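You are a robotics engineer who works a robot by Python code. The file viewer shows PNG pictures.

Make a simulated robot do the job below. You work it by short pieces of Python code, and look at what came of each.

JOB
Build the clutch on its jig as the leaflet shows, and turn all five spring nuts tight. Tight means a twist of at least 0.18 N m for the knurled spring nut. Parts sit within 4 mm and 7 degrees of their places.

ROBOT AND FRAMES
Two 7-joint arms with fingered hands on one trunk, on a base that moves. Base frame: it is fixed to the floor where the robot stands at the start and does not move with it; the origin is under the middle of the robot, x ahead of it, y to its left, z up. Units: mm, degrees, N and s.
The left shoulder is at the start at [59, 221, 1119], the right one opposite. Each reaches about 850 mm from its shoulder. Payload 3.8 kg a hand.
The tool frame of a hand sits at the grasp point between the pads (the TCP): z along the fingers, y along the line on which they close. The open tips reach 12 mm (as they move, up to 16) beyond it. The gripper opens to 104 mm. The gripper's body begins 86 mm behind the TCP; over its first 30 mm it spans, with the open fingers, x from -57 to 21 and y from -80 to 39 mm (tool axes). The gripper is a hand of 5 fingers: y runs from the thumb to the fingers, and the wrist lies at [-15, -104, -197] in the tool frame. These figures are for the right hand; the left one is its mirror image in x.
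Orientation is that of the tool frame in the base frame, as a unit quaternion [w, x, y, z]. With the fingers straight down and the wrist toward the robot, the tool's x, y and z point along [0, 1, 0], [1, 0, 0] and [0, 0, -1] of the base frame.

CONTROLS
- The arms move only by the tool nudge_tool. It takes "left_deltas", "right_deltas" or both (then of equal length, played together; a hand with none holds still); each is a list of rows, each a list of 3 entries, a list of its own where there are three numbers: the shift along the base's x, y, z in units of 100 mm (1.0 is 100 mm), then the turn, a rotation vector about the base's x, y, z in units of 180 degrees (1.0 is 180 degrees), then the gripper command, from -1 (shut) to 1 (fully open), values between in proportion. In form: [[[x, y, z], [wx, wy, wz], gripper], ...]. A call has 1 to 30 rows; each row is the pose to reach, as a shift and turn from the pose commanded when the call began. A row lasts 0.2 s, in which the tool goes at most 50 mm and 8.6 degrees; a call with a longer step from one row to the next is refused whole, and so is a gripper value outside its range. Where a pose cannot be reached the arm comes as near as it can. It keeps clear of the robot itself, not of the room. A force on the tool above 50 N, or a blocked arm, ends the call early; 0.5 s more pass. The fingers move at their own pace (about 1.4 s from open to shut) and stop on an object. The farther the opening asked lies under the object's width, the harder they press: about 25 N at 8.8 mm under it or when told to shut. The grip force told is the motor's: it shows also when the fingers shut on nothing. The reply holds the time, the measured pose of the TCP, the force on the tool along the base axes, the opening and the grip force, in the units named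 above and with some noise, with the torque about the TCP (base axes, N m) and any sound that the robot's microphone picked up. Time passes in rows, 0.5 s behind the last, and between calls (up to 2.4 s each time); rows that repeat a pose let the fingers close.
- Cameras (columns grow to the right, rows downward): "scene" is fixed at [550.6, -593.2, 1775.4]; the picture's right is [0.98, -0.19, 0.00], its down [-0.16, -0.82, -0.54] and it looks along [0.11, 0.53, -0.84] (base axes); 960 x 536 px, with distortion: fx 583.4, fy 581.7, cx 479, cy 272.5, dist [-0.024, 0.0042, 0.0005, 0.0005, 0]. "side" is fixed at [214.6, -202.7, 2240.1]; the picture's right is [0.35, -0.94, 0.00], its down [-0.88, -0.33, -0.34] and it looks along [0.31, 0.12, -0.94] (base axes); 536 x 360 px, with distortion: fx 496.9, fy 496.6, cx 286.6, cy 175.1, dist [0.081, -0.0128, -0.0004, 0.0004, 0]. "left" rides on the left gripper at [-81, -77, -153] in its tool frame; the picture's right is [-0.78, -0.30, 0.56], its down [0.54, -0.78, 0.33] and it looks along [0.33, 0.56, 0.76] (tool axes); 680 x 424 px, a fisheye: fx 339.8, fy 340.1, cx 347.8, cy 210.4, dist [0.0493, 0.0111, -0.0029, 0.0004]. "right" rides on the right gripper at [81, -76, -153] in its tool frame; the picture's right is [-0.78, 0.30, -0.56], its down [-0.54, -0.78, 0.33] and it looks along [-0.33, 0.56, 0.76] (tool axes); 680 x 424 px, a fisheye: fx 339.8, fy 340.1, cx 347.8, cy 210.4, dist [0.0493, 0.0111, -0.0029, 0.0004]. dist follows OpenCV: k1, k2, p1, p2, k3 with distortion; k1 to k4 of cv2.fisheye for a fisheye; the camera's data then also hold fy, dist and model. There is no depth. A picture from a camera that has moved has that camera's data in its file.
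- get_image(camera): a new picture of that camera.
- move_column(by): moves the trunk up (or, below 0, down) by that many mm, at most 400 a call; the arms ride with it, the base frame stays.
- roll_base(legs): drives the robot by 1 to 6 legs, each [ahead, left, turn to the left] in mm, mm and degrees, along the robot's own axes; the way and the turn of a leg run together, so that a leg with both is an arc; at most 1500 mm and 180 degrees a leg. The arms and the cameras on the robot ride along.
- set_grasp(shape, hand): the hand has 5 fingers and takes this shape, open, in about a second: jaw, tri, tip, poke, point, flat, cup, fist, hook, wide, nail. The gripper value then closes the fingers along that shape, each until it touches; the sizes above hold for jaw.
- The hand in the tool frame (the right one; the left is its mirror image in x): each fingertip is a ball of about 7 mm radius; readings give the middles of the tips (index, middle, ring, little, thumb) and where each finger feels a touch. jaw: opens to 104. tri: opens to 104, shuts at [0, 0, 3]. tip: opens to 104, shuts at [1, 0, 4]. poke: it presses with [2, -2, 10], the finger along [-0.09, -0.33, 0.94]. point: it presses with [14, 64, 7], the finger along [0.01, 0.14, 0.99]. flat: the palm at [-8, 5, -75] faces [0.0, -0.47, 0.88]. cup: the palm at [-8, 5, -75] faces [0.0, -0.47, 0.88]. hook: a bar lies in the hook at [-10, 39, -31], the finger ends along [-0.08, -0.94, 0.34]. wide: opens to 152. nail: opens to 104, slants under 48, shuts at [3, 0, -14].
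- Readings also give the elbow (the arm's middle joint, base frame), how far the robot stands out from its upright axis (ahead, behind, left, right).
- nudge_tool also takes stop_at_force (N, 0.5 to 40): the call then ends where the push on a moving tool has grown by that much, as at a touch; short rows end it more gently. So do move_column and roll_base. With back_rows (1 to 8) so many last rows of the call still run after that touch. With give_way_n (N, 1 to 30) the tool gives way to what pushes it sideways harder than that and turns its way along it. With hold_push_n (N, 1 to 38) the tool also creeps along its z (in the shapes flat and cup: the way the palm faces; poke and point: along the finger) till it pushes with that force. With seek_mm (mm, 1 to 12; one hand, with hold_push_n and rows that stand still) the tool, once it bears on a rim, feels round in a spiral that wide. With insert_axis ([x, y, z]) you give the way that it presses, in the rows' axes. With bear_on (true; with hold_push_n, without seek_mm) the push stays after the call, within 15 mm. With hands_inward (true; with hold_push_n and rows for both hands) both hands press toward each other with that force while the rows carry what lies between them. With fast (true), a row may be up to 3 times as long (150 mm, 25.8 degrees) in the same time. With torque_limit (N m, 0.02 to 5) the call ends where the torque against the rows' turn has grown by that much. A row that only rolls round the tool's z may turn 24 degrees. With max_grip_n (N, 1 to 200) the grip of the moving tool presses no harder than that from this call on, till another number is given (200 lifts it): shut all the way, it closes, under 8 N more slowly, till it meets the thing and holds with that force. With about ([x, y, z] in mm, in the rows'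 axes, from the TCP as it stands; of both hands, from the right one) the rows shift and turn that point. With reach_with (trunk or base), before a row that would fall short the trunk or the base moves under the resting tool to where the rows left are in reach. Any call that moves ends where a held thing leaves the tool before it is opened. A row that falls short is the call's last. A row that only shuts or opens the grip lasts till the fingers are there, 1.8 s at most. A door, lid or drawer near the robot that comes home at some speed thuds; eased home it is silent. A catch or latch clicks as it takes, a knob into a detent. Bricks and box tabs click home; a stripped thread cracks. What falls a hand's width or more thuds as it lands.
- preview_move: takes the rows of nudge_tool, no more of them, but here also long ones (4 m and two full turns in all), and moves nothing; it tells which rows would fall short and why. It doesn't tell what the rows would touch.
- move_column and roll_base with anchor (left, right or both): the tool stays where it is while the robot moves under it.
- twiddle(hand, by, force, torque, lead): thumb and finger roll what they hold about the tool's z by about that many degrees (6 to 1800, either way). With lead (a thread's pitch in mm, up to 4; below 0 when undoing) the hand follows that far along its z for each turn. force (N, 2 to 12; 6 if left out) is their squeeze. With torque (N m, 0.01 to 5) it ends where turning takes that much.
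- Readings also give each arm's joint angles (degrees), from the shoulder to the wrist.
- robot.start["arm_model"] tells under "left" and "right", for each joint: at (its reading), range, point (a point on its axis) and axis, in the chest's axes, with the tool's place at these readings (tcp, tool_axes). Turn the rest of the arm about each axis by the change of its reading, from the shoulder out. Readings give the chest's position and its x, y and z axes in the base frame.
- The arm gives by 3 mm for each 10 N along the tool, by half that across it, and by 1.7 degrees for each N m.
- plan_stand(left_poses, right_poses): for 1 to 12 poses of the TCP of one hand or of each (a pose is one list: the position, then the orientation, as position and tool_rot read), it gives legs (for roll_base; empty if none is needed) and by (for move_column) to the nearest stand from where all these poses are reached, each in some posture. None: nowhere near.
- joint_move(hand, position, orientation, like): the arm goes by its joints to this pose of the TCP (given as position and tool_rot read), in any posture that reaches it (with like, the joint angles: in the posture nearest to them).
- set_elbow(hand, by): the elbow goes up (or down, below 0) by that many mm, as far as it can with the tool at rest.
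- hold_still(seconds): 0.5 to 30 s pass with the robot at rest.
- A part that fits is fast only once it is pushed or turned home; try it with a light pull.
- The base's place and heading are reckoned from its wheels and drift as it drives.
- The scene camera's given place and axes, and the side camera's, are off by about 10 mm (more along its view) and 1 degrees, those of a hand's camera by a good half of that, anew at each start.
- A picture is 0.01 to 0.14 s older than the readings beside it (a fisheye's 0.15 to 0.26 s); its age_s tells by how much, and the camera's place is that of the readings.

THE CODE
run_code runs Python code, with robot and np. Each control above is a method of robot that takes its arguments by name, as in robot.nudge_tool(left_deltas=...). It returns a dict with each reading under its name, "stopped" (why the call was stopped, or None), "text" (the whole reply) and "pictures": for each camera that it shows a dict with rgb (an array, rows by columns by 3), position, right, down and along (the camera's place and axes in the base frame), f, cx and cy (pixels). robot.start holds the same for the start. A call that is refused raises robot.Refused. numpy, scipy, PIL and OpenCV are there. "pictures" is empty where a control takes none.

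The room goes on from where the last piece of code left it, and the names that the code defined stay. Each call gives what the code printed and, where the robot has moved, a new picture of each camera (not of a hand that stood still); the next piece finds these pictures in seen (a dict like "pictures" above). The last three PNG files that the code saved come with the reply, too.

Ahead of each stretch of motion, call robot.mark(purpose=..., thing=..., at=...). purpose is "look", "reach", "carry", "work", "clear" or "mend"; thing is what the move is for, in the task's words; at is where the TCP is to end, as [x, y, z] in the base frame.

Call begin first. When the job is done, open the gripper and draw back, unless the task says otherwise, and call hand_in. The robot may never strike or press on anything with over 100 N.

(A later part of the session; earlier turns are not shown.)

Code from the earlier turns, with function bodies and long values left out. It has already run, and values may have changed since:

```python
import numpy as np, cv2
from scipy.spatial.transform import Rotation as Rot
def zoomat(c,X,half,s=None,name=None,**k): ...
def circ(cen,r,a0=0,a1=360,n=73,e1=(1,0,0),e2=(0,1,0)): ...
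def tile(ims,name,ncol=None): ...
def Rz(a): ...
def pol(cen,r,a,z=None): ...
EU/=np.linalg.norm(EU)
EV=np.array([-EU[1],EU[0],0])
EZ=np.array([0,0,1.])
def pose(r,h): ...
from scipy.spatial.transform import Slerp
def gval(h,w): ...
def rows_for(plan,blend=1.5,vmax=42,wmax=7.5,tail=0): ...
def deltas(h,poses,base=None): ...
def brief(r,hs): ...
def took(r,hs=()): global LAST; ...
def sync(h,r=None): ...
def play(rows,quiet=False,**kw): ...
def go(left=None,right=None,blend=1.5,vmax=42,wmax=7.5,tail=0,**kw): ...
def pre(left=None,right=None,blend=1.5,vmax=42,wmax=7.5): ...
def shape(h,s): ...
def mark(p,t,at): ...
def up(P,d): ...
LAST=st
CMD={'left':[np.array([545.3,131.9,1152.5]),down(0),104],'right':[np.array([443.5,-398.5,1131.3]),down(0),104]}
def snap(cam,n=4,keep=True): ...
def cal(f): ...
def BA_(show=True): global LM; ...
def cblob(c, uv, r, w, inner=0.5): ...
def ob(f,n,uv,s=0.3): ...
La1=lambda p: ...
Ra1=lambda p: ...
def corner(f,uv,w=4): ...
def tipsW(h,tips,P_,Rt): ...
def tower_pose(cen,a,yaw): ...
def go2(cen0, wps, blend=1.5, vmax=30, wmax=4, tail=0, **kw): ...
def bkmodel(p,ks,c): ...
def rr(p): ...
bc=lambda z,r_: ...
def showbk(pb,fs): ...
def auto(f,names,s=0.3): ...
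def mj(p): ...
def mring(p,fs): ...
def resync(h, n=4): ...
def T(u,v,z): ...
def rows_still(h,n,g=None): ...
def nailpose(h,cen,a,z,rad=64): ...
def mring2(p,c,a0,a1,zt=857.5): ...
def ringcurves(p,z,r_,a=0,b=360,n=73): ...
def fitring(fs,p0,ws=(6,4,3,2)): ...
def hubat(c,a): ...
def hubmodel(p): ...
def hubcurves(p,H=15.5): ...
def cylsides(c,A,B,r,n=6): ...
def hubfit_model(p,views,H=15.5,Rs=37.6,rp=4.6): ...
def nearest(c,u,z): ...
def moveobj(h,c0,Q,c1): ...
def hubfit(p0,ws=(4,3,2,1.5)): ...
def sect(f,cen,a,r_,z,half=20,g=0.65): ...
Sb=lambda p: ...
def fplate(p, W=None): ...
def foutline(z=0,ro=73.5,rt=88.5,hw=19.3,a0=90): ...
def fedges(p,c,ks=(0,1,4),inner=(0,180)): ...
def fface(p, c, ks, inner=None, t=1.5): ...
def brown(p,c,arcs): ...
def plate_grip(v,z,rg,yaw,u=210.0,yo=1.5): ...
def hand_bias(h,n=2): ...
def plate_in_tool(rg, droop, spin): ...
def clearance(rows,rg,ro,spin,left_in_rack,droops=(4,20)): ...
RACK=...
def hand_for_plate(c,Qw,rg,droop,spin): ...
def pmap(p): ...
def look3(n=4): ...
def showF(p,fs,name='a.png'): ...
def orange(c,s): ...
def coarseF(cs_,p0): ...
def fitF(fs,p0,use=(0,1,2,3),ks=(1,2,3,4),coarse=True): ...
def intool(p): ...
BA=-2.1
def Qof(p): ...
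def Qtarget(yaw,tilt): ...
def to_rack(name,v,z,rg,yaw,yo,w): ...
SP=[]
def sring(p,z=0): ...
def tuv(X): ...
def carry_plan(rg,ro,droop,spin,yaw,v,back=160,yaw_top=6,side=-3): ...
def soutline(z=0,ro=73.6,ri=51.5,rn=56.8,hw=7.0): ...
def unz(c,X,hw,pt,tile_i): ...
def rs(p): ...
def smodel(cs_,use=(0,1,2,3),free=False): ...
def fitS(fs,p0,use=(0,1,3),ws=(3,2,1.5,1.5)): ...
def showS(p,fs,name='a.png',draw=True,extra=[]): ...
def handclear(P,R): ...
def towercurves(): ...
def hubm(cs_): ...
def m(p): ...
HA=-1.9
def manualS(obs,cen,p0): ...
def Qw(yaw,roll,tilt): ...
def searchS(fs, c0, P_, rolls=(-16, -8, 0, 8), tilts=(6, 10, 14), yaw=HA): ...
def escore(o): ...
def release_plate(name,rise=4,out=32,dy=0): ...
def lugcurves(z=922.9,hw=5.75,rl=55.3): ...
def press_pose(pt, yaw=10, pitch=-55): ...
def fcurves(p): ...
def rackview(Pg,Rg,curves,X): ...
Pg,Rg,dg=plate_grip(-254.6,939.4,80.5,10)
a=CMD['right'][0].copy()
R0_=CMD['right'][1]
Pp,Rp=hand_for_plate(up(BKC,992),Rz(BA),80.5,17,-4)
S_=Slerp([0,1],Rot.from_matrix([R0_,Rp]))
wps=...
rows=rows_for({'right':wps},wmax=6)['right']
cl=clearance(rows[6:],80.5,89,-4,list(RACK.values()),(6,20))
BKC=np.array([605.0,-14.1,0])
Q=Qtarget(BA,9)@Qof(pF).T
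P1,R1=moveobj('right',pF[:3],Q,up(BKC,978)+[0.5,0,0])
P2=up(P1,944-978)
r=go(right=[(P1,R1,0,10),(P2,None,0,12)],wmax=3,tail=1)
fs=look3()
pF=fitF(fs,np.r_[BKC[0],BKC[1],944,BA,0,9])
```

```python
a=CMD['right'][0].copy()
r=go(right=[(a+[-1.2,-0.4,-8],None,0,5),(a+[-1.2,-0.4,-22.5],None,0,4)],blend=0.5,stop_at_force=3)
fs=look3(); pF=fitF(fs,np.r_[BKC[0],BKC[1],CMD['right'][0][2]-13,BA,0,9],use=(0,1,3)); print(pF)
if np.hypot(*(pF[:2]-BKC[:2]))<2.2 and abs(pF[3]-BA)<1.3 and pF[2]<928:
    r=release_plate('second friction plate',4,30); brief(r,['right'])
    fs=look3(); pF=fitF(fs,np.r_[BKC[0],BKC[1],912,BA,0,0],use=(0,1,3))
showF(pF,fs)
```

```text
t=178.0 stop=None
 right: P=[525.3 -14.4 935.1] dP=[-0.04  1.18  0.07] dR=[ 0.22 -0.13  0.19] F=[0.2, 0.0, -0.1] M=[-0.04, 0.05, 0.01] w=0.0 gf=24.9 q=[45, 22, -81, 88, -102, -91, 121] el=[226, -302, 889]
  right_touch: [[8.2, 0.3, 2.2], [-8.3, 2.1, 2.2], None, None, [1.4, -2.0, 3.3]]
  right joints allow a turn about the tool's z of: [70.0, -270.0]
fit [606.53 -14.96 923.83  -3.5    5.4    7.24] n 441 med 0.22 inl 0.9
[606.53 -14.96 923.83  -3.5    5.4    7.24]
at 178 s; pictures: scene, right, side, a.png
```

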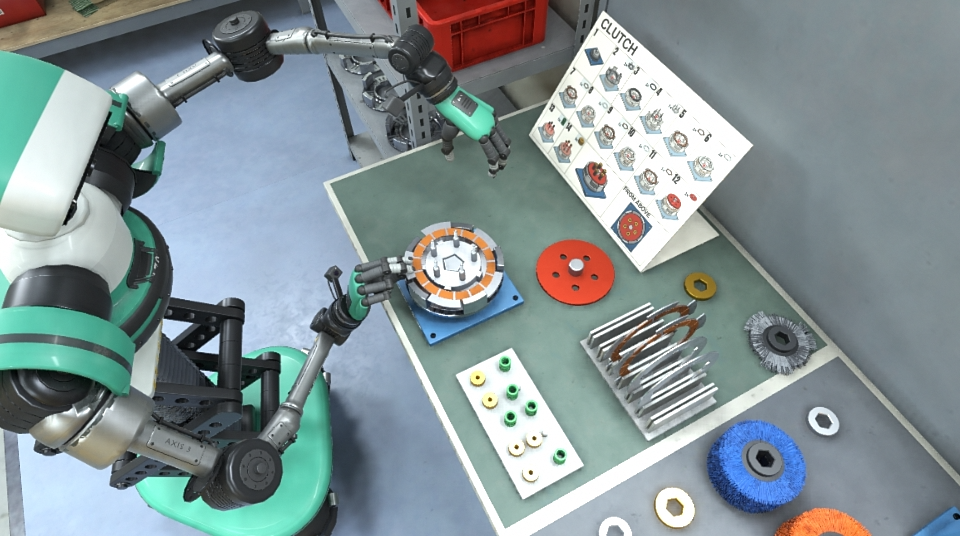

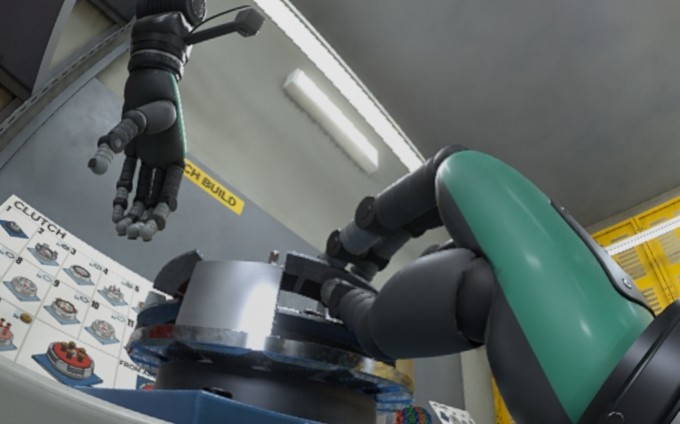

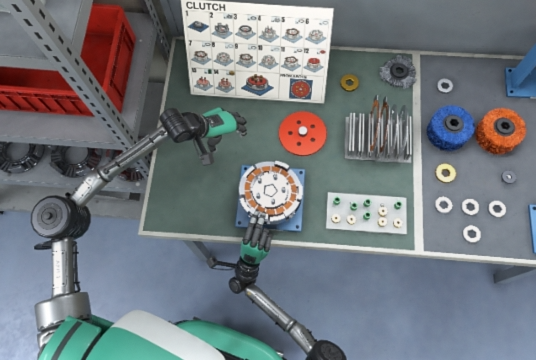

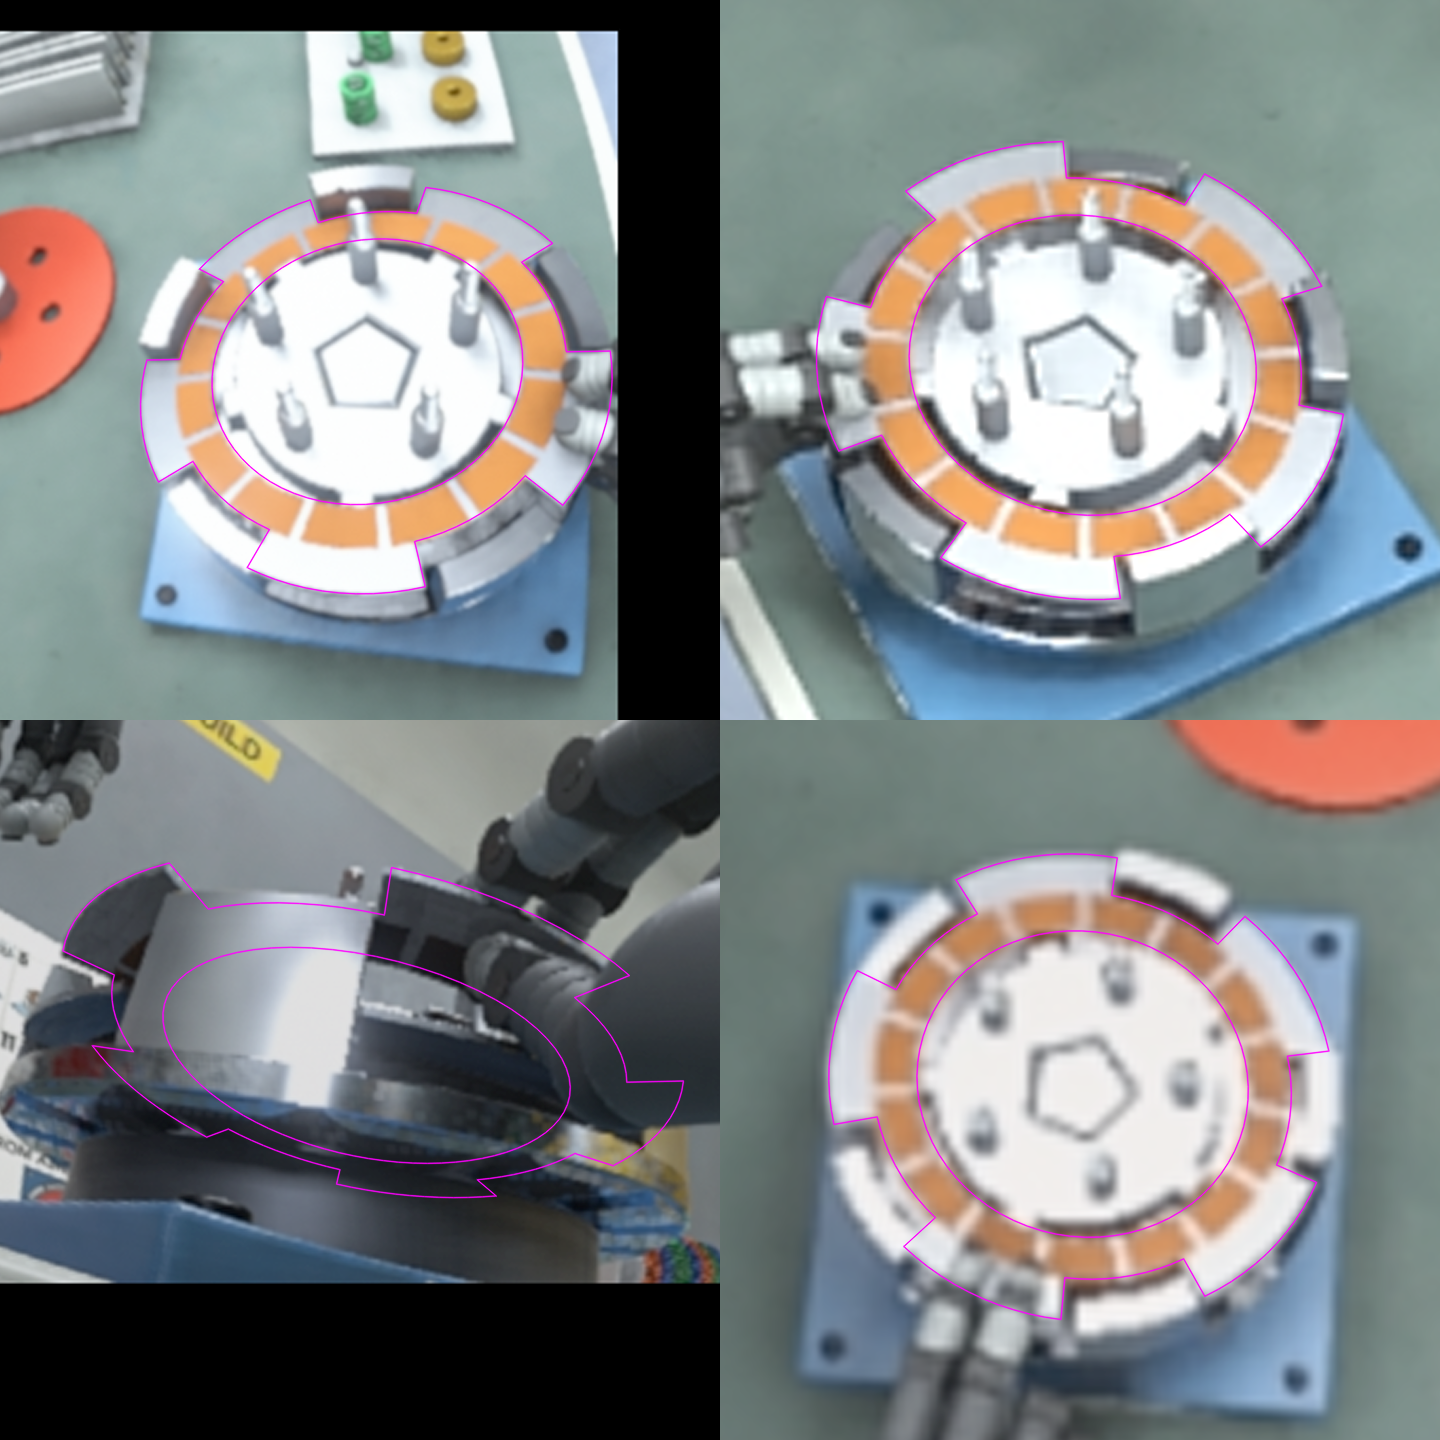

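```python
def tabgaps(p):
    W=pmap(p); o=[]
    for k in range(5):
        for s_ in (-1,1):
            X=W(pol([0,0,0],80,36+72*k+s_*19.45))[0]-BKC; an=np.degrees(np.arctan2(X[1],X[0]))-(BA+36+72*k); an=(an+180)%360-180
            o.append(round(np.radians(21.63-s_*an)*80,1))
    return o
print(tabgaps(pF))
P1,R1=moveobj('right',pF[:3],Qw(BA-0.2,2.0,7.6)@Qof(pF).T,np.r_[BKC[0]-0.8,BKC[1],923.2])
r=go(right=[(P1,R1,0,1.5)],wmax=1.3,blend=0.5,stop_at_force=3)
fs=look3(); pF=fitF(fs,np.r_[BKC[0],BKC[1],923,BA,2,7.6],use=(0,1,3)); print(pF,tabgaps(pF))
if min(tabgaps(pF))>1.0:
    r=release_plate('second friction plate',4,30); brief(r,['right'])
    fs=look3(); pF=fitF(fs,np.r_[BKC[0],BKC[1],912,BA,0,0],use=(0,1,3)); print(tabgaps(pF))
showF(pF,fs)
```

```text
[np.float64(0.4), np.float64(6.7), np.float64(-1.0), np.float64(6.1), np.float64(1.5), np.float64(3.2), np.float64(2.9), np.float64(3.9), np.float64(1.6), np.float64(5.0)]
t=179.3 stop=None
 right: P=[522.6 -16.5 934.4] dP=[-0.49 -0.42 -0.48] dR=[0.29 0.16 0.05] F=[0.7, -0.4, -0.3] M=[0.01, 0.06, 0.0] w=0.3 gf=25.0 q=[46, 25, -82, 91, -103, -88, 120] el=[225, -318, 892]
  right_touch: [[7.5, 1.7, 3.1], [-8.3, 1.9, 2.6], None, None, [0.8, -2.2, 3.3]]
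  right joints allow a turn about the tool's z of: [80.0, -270.0]
fit [603.36 -15.22 923.17  -2.75   4.46   6.87] n 446 med 0.22 inl 0.85
[603.36 -15.22 923.17  -2.75   4.46   6.87] [np.float64(1.8), np.float64(3.2), np.float64(3.4), np.float64(2.2), np.float64(3.9), np.float64(3.0), np.float64(1.7), np.float64(5.9), np.float64(-0.2), np.float64(5.4)]
at 179 s; pictures: scene, right, side, a.png
```

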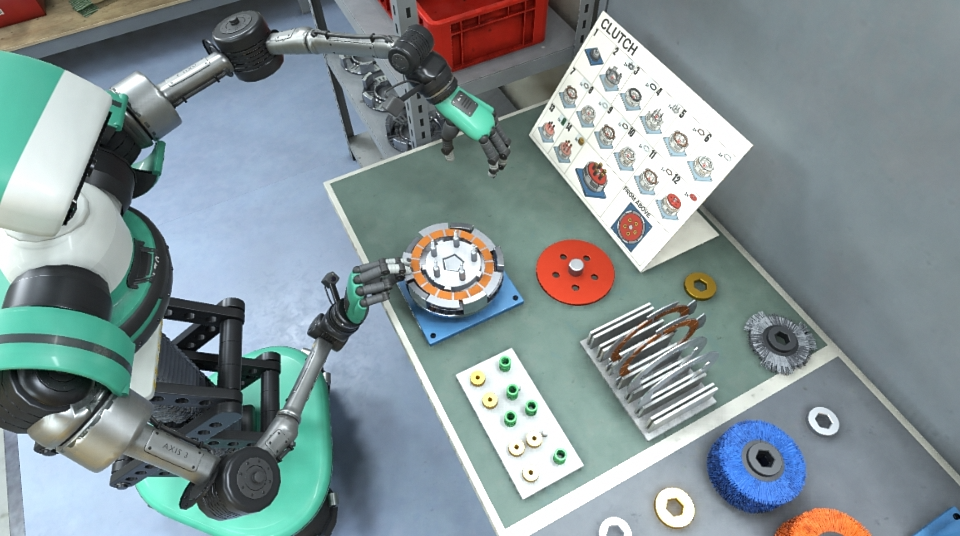

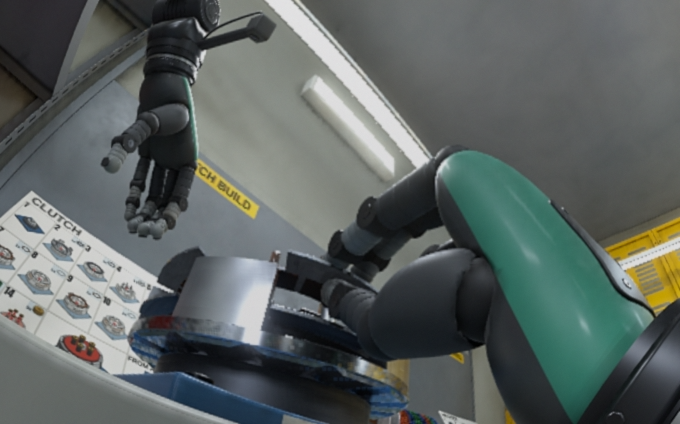

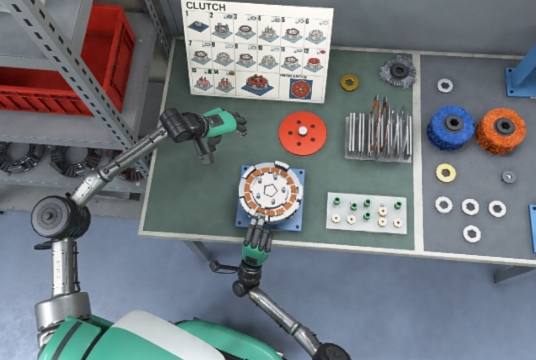

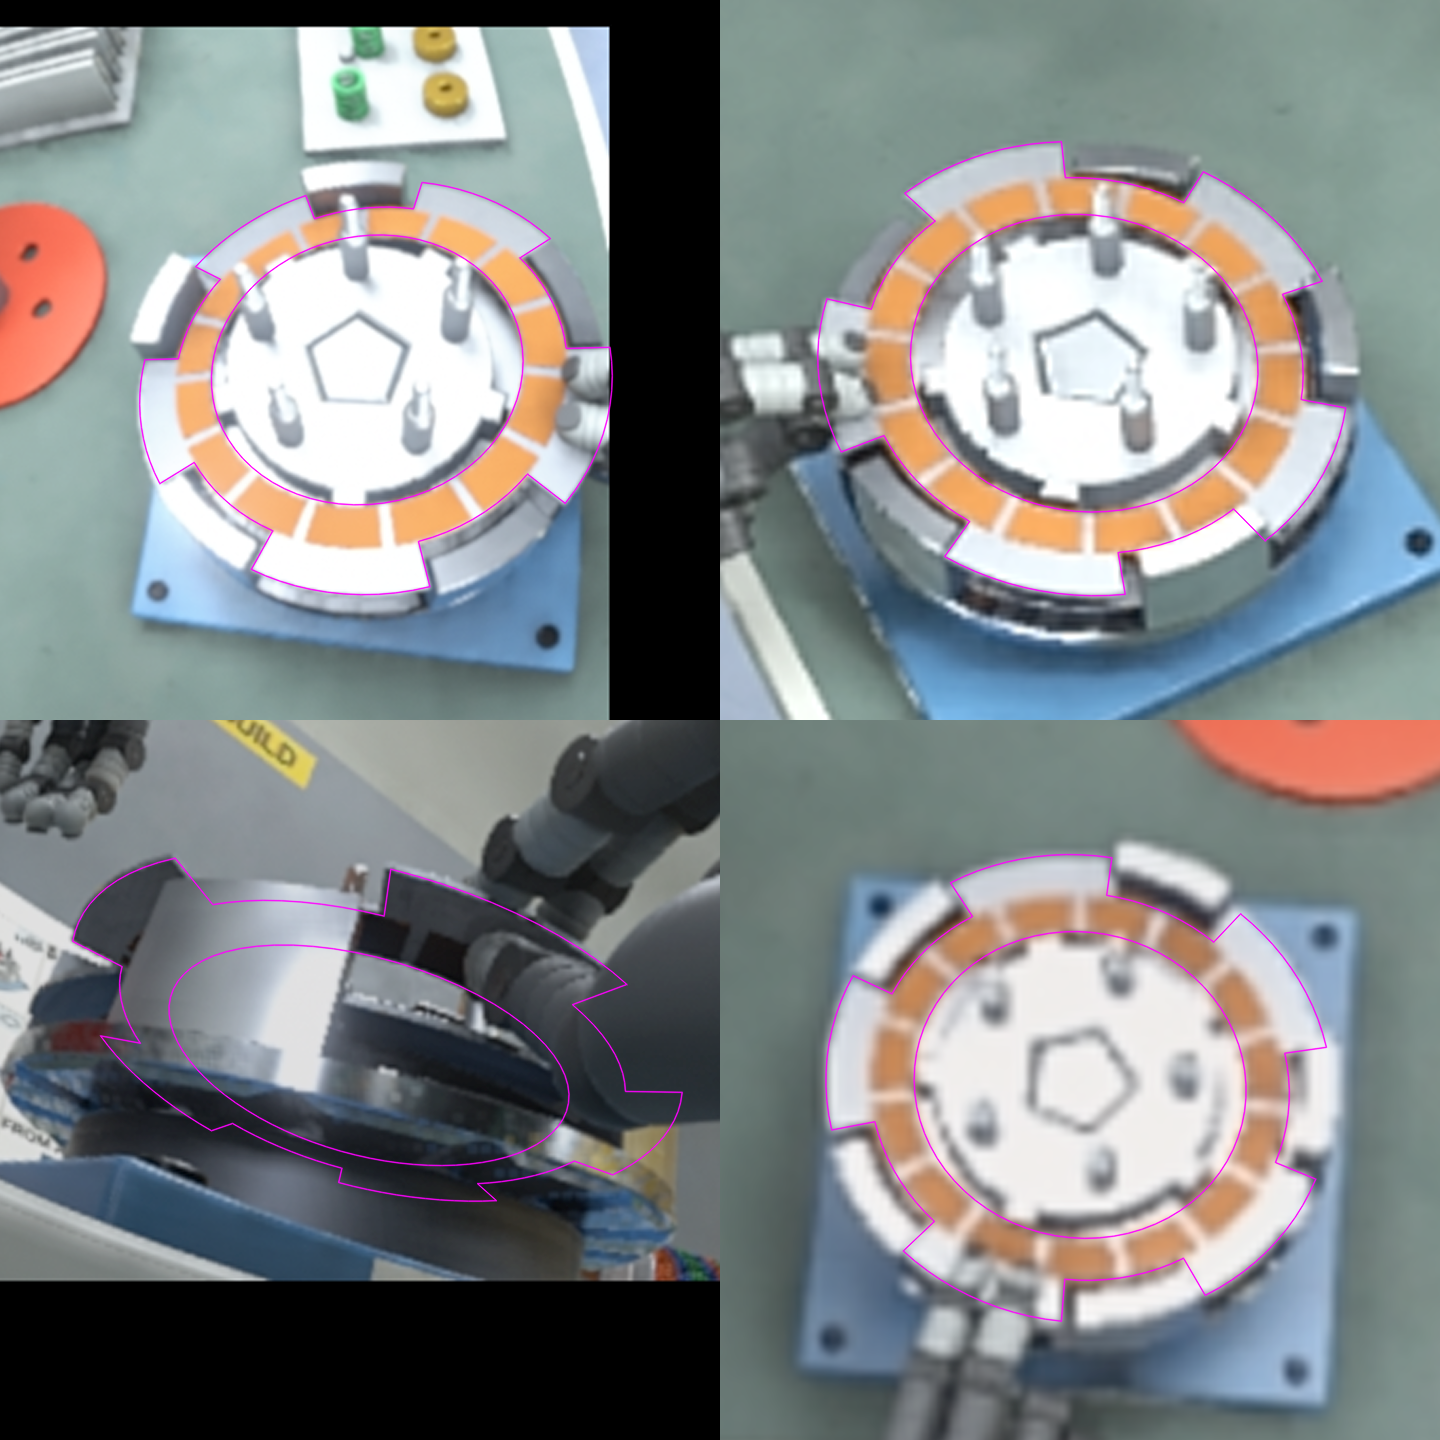

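```python
r=release_plate('second friction plate',4,30); brief(r,['right'])
fs=look3(); pF=fitF(fs,np.r_[BKC[0],BKC[1],912,BA,0,0],use=(0,1,3)); print(np.array(tabgaps(pF)))
showF(pF,fs)
```

```text
t=181.9 stop=None
 right: P=[492.8 -13.6 937.6] dP=[-0.31  1.38 -1.28] dR=[ 0.24 -0.13  0.1 ] F=[0.4, -0.2, -0.5] M=[0.01, -0.02, 0.0] w=8.0 gf=0.0 q=[43, 27, -83, 96, -105, -89, 117] el=[214, -325, 887]
  right joints allow a turn about the tool's z of: [80.0, -260.0]
fit [604.99 -14.49 912.15  -2.82  -0.04  -0.47] n 443 med 0.26 inl 0.89
[1.7 4.3 2.  3.8 2.4 3.7 2.3 4.  1.8 4.4]
at 182 s; pictures: scene, right, side, a.png
```

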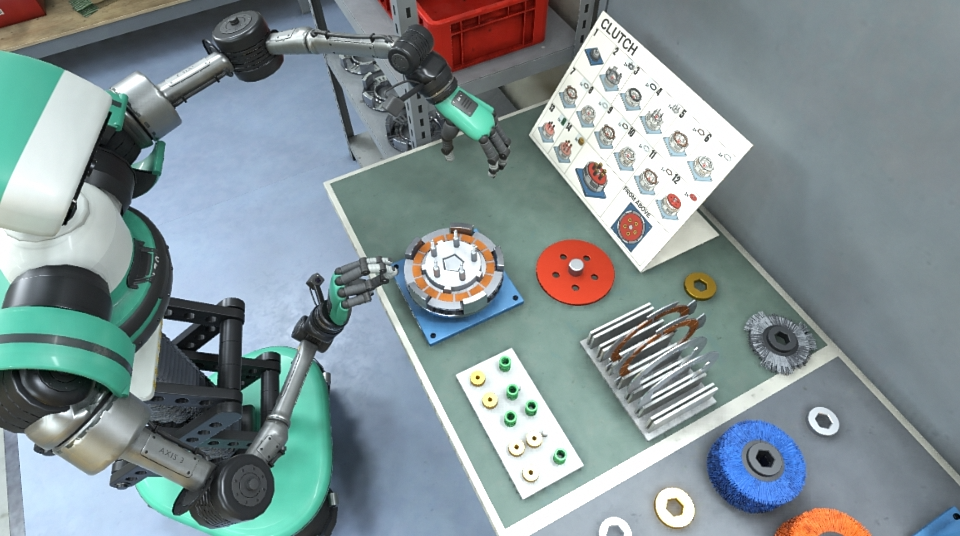

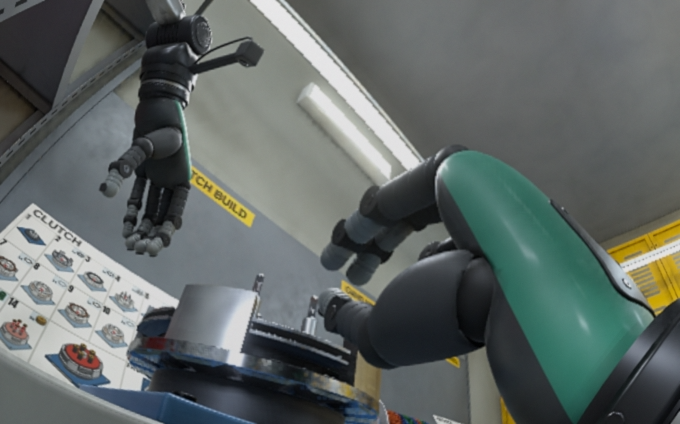

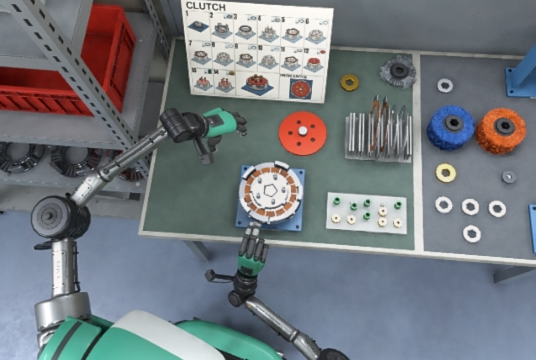

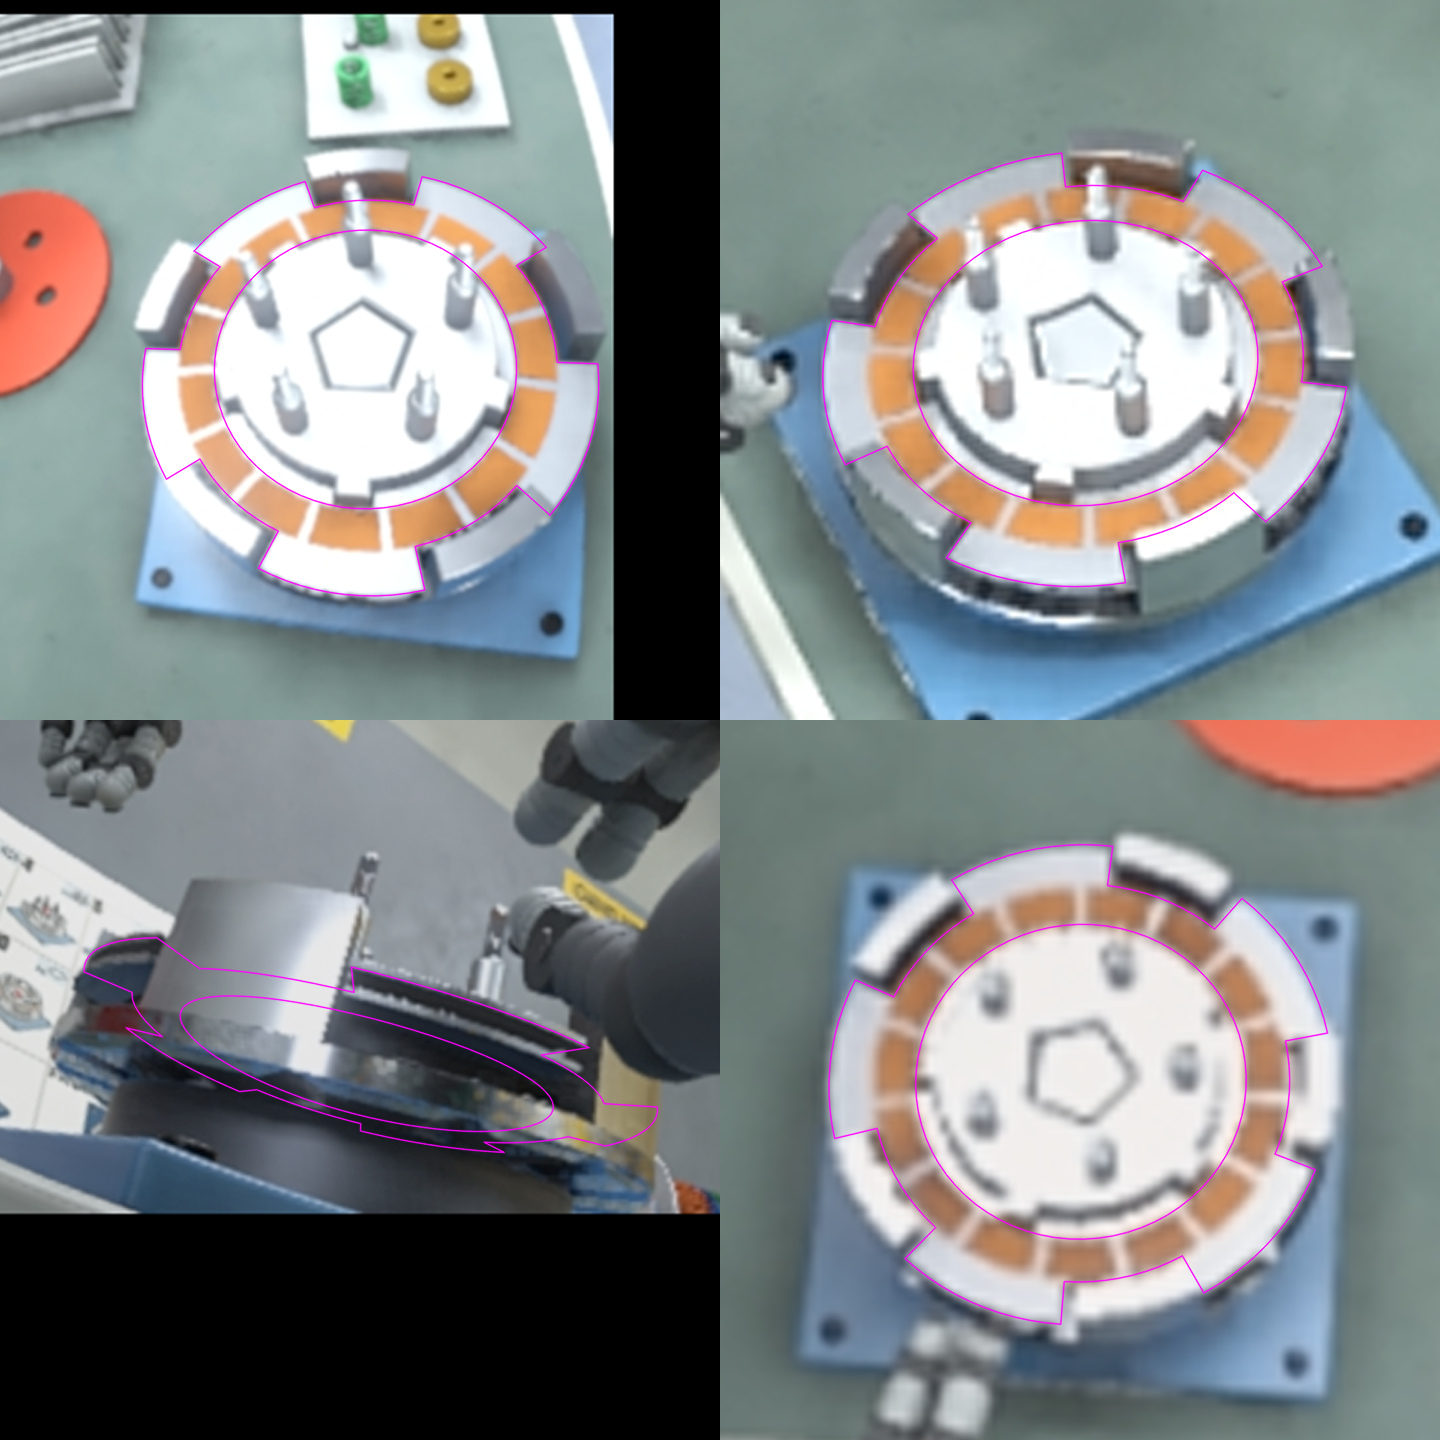

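```python
CMD['right'][0]=CMD['right'][0]+np.array([-0.3,0.6,-0.6])
wps=to_rack('second steel plate',-366.3,931,65,-8,-1.5,10)
Pg,Rg,dg=plate_grip(-366.3,931,65,-8,yo=-1.5)
r=go(right=wps,tail=1); print(r['right_fingertips'])
fr,fsn=rackview(Pg,Rg,sring(SP[1])+sring(SP[0])[:1],T(160,-360,950));
```

```text
20 {'studs': 64.8, 'towers': 27.5, 'low': 945.6, 'cam': 89.6, 'wrist': 145.9, 'flange': 116.2, 'thumb': 40.2, 'hand': 91.0}
t=186.5 stop=None
 right: P=[ 826.  -332.4  961.7] dP=[-0.8  -0.06  2.34] dR=[-0.1  -0.15  0.03] F=[-0.1, -0.3, 0.2] M=[0.01, 0.0, 0.04] w=8.3 gf=0.1 q=[66, 33, -41, 60, 3, -34, 131] el=[282, -364, 990]
  right joints allow a turn about the tool's z of: [70.0, -30.0]
[[7.5, 12.0, 4.3], [-9.0, 11.3, 4.2], [-25.0, -7.2, -56.6], [-36.4, -7.3, -62.5], [-0.4, -13.2, 3.1]]
[[ 129.9  -379.3   967.05]
 [ 124.64 -378.66  951.4 ]
 [ 122.99 -354.53  960.91]] [[ 153.51 -379.49  957.24]
 [ 148.22 -378.81  941.61]
 [ 146.6  -354.7   951.18]]
at 187 s; pictures: scene, right, side, a.png
```

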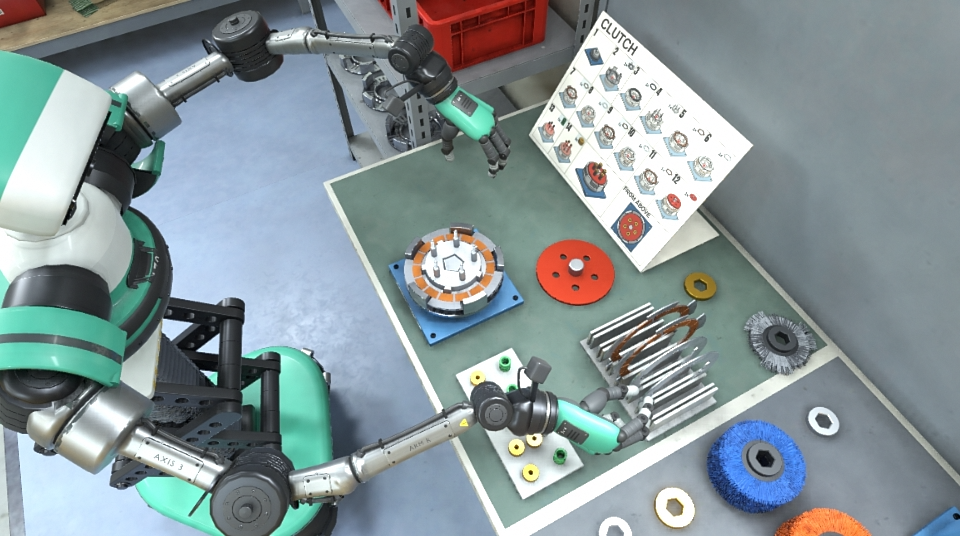

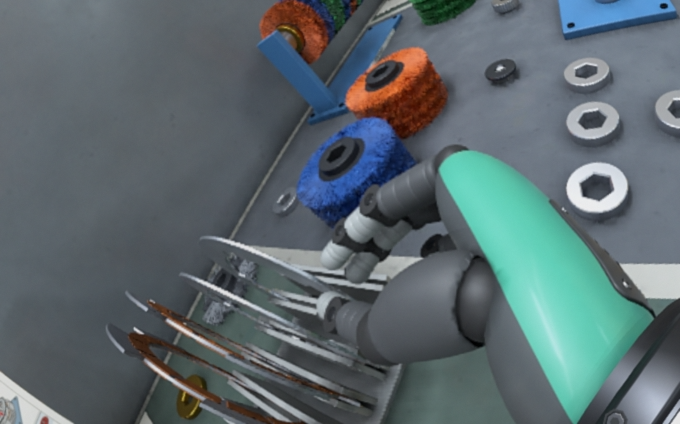

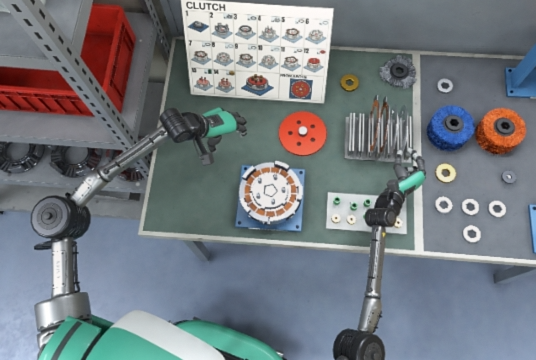

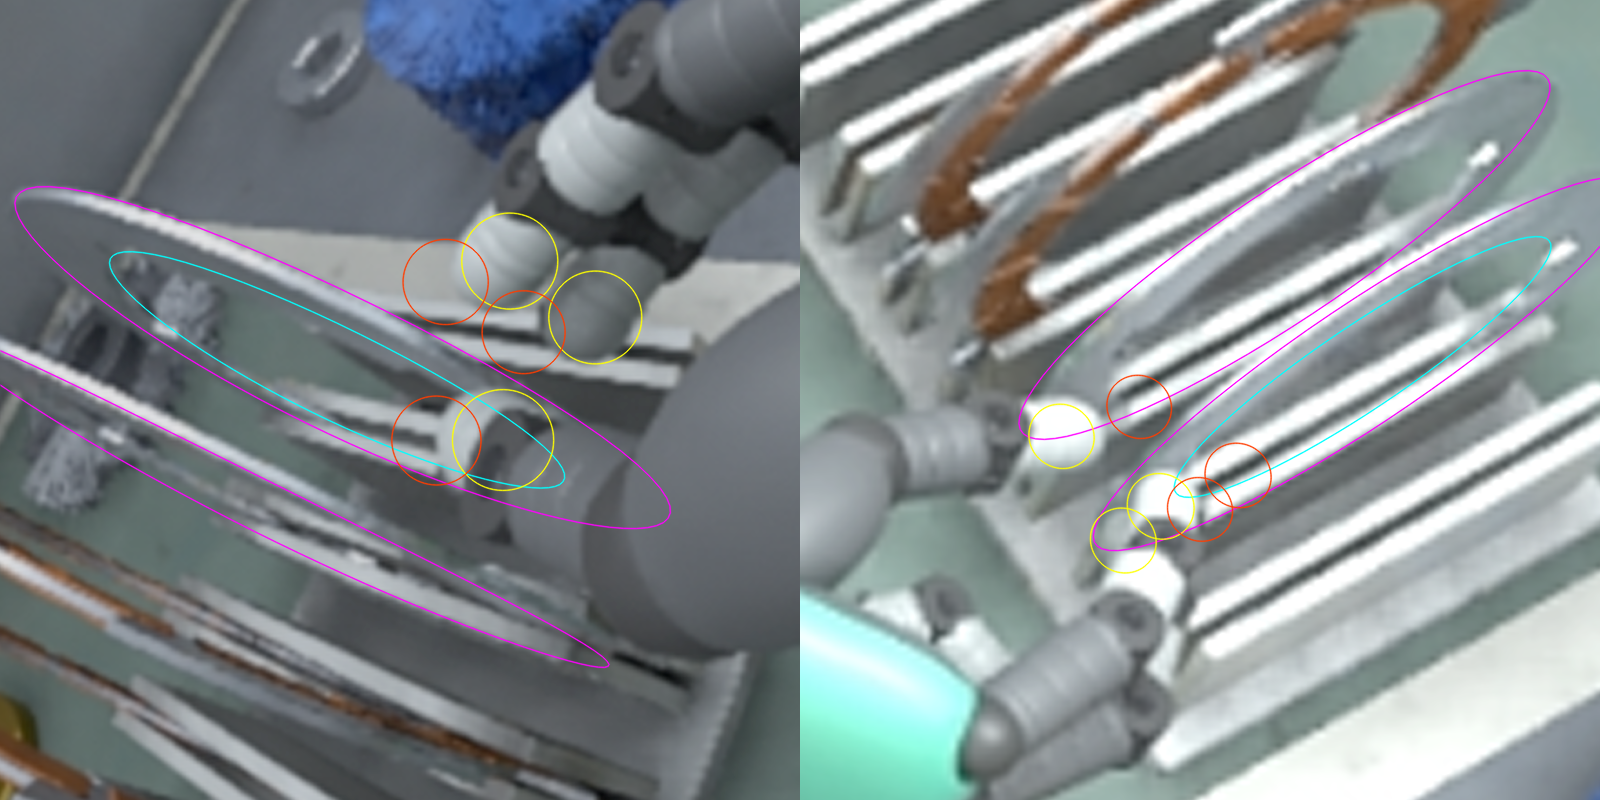

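```python
CMD['right'][0]=CMD['right'][0]+np.array([-0.5,0,1.6])
Pg,Rg,dg=plate_grip(-365.8,931,64.5,-8,yo=-1.5)
r=go(right=[(Pg,Rg,10,5)],blend=0.5,stop_at_force=3.5)
if not r['stopped']:
    r=play(rows_still('right',2,0)); print(r['right_fingertips'])
del RACK['S2']
def carry_plan(rg,ro,droop,spin,yaw,back=160,yaw_top=6,side=-3):
    a=CMD['right'][0].copy(); R0_=plate_grip(0,0,0,yaw_top)[1]
    Pp,Rp=hand_for_plate(up(BKC,992),Rz(yaw),rg,droop,spin)
    S_=Slerp([0,1],Rot.from_matrix([R0_,Rp]))
    w1=[(up(a,12),None,0,9),(up(a,60),R0_,0,18),(up(a,68)-EU*60+EV*side,None,0,32)]
    w2=[(up(a,76)-EU*back+EV*side,S_(0.12).as_matrix(),0,36),(up(a,78)-EU*(back+20)+EV*60,S_(0.4).as_matrix(),0,32),(up(Pp,14),Rp,0,30),(Pp,None,0,10)]
    return w1,w2,Pp,Rp
w1,w2,Pp,Rp=carry_plan(66,74,19,-20,HA,165)
rows=rows_for({'right':w1+w2},wmax=6.5)['right']
for sp in (-2,-28): print(len(rows),clearance(rows[5:],66,74,sp,list(RACK.values()),(2,12)),clearance(rows[16:],66,74,sp,list(RACK.values()),(12,25)))
```

```text
t=188.0 stop=None
 right: P=[ 848.3 -323.4  951.4] dP=[-0.7   1.86 -0.39] dR=[-0.16 -0.08  0.29] F=[-1.0, -0.5, 0.1] M=[0.01, 0.01, -0.01] w=8.3 gf=0.0 q=[69, 27, -42, 50, 1, -30, 131] el=[300, -338, 997]
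  right joints allow a turn about the tool's z of: [50.0, -20.0]
t=189.1 stop=None
 right: P=[ 848.6 -324.3  950.7] dP=[-0.4   0.96 -1.09] dR=[-0.19 -0.17 -0.04] F=[0.6, 0.5, -0.3] M=[0.01, 0.01, -0.03] w=0.0 gf=24.9 q=[69, 27, -42, 50, 0, -30, 131] el=[301, -338, 996]
  left_mean force: [-0.11, -0.19, -0.02]
  right_mean force: [0.04, -0.4, 0.37]
  right_touch: [[4.1, 1.1, 4.3], [-6.2, 0.3, 2.3], None, None, [-0.5, -2.3, 1.8]]
  right joints allow a turn about the tool's z of: [50.0, -20.0]
[[4.5, 4.2, 3.4], [-7.1, 4.7, 3.4], [-25.4, -6.8, -58.3], [-36.2, -7.3, -66.1], [-0.7, -7.4, 2.8]]
27 {'studs': 30.1, 'towers': 63.7, 'low': 919.5, 'rack': 18.0, 'cam': 58.6, 'wrist': 85.8, 'flange': 69.4, 'thumb': 17.1, 'hand': 84.1} {'studs': 20.2, 'towers': 51.4, 'low': 956.4, 'rack': 59.1, 'cam': 58.6, 'wrist': 85.8, 'flange': 69.4, 'thumb': 17.1, 'hand': 84.1}
27 {'studs': 37.1, 'towers': 61.4, 'low': 894.6, 'rack': 18.8, 'cam': 58.6, 'wrist': 85.8, 'flange': 69.4, 'thumb': 17.1, 'hand': 84.1} {'studs': 25.0, 'towers': 52.2, 'low': 940.6, 'rack': 52.3, 'cam': 58.6, 'wrist': 85.8, 'flange': 69.4, 'thumb': 17.1, 'hand': 84.1}
at 189 s; pictures: scene, right, side
```

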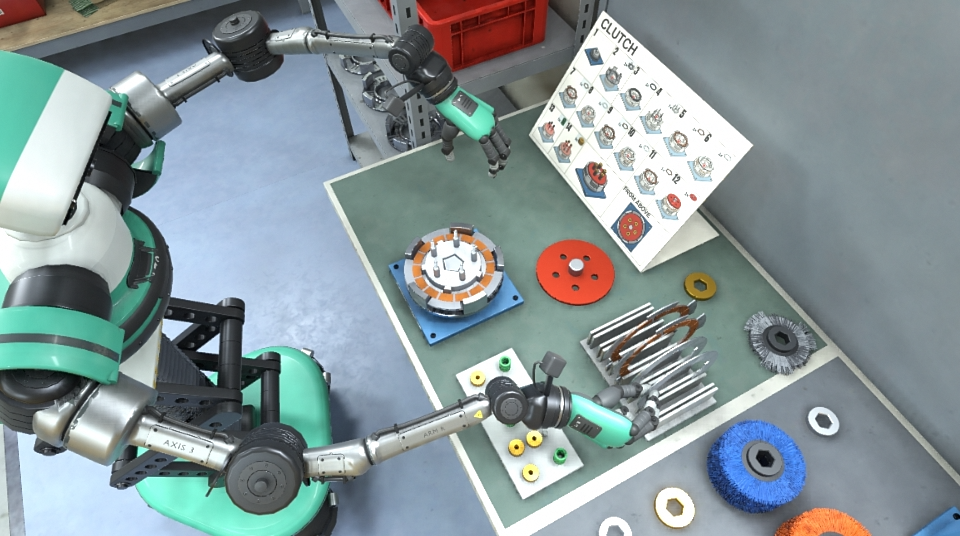

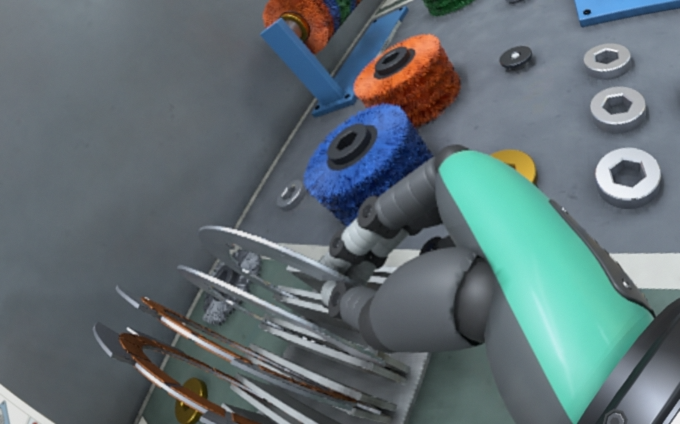

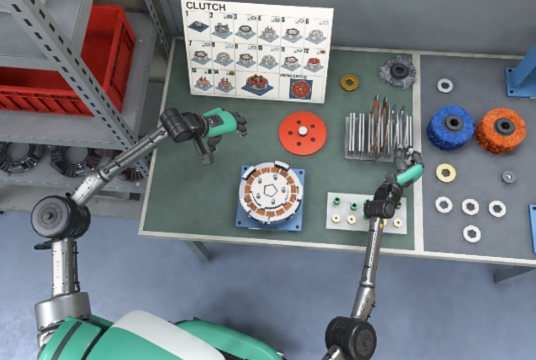

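```python
mark('carry','second steel plate',hand_for_plate(up(BKC,932),Qtarget(HA,14),66,19,-20)[0])
a=CMD['right'][0].copy()
r=go(right=w1[:2],wmax=6.5); print(r['right_fingertips'])
fr=snap('right',2,False); fsn=snap('scene',2,False)
def held_curves(rg,droop,spin):
    P_,Rt=pose(LAST,'right'); c,Q=plate_in_tool(rg,droop,spin); return (circ([0,0,0],73.7)@Q.T+c)@Rt.T+P_
cv=[(held_curves(65,6,sp),i) for i,sp in enumerate((0,-20,-40))]
tile([zoomat(cal(f),CMD['right'][0]+EU*50-EZ*30,hw,400/hw,curves=cv,gamma=0.8) for f,hw in ((fr,150),(fsn,80))],'a.png',2)
```

```text
t=190.8 stop=None
 right: P=[ 848.3 -325.  1011.9] dP=[-0.7   0.26  0.11] dR=[0.05 0.01 0.29] F=[0.5, -0.8, -1.6] M=[-0.06, 0.09, 0.01] w=0.0 gf=24.7 q=[74, 23, -42, 53, -13, -48, 140] el=[319, -317, 1010]
  right_touch: [[11.9, -1.6, 4.1], [-10.3, 0.8, 3.1], None, None, [0.5, -3.6, 2.6]]
  right joints allow a turn about the tool's z of: [60.0, -60.0]
[[12.2, 3.8, 3.9], [-11.1, 4.8, 3.1], [-25.0, -5.2, -64.9], [-37.6, -6.1, -70.2], [-0.7, -7.0, 3.2]]
at 191 s; pictures: scene, right, side, a.png
```

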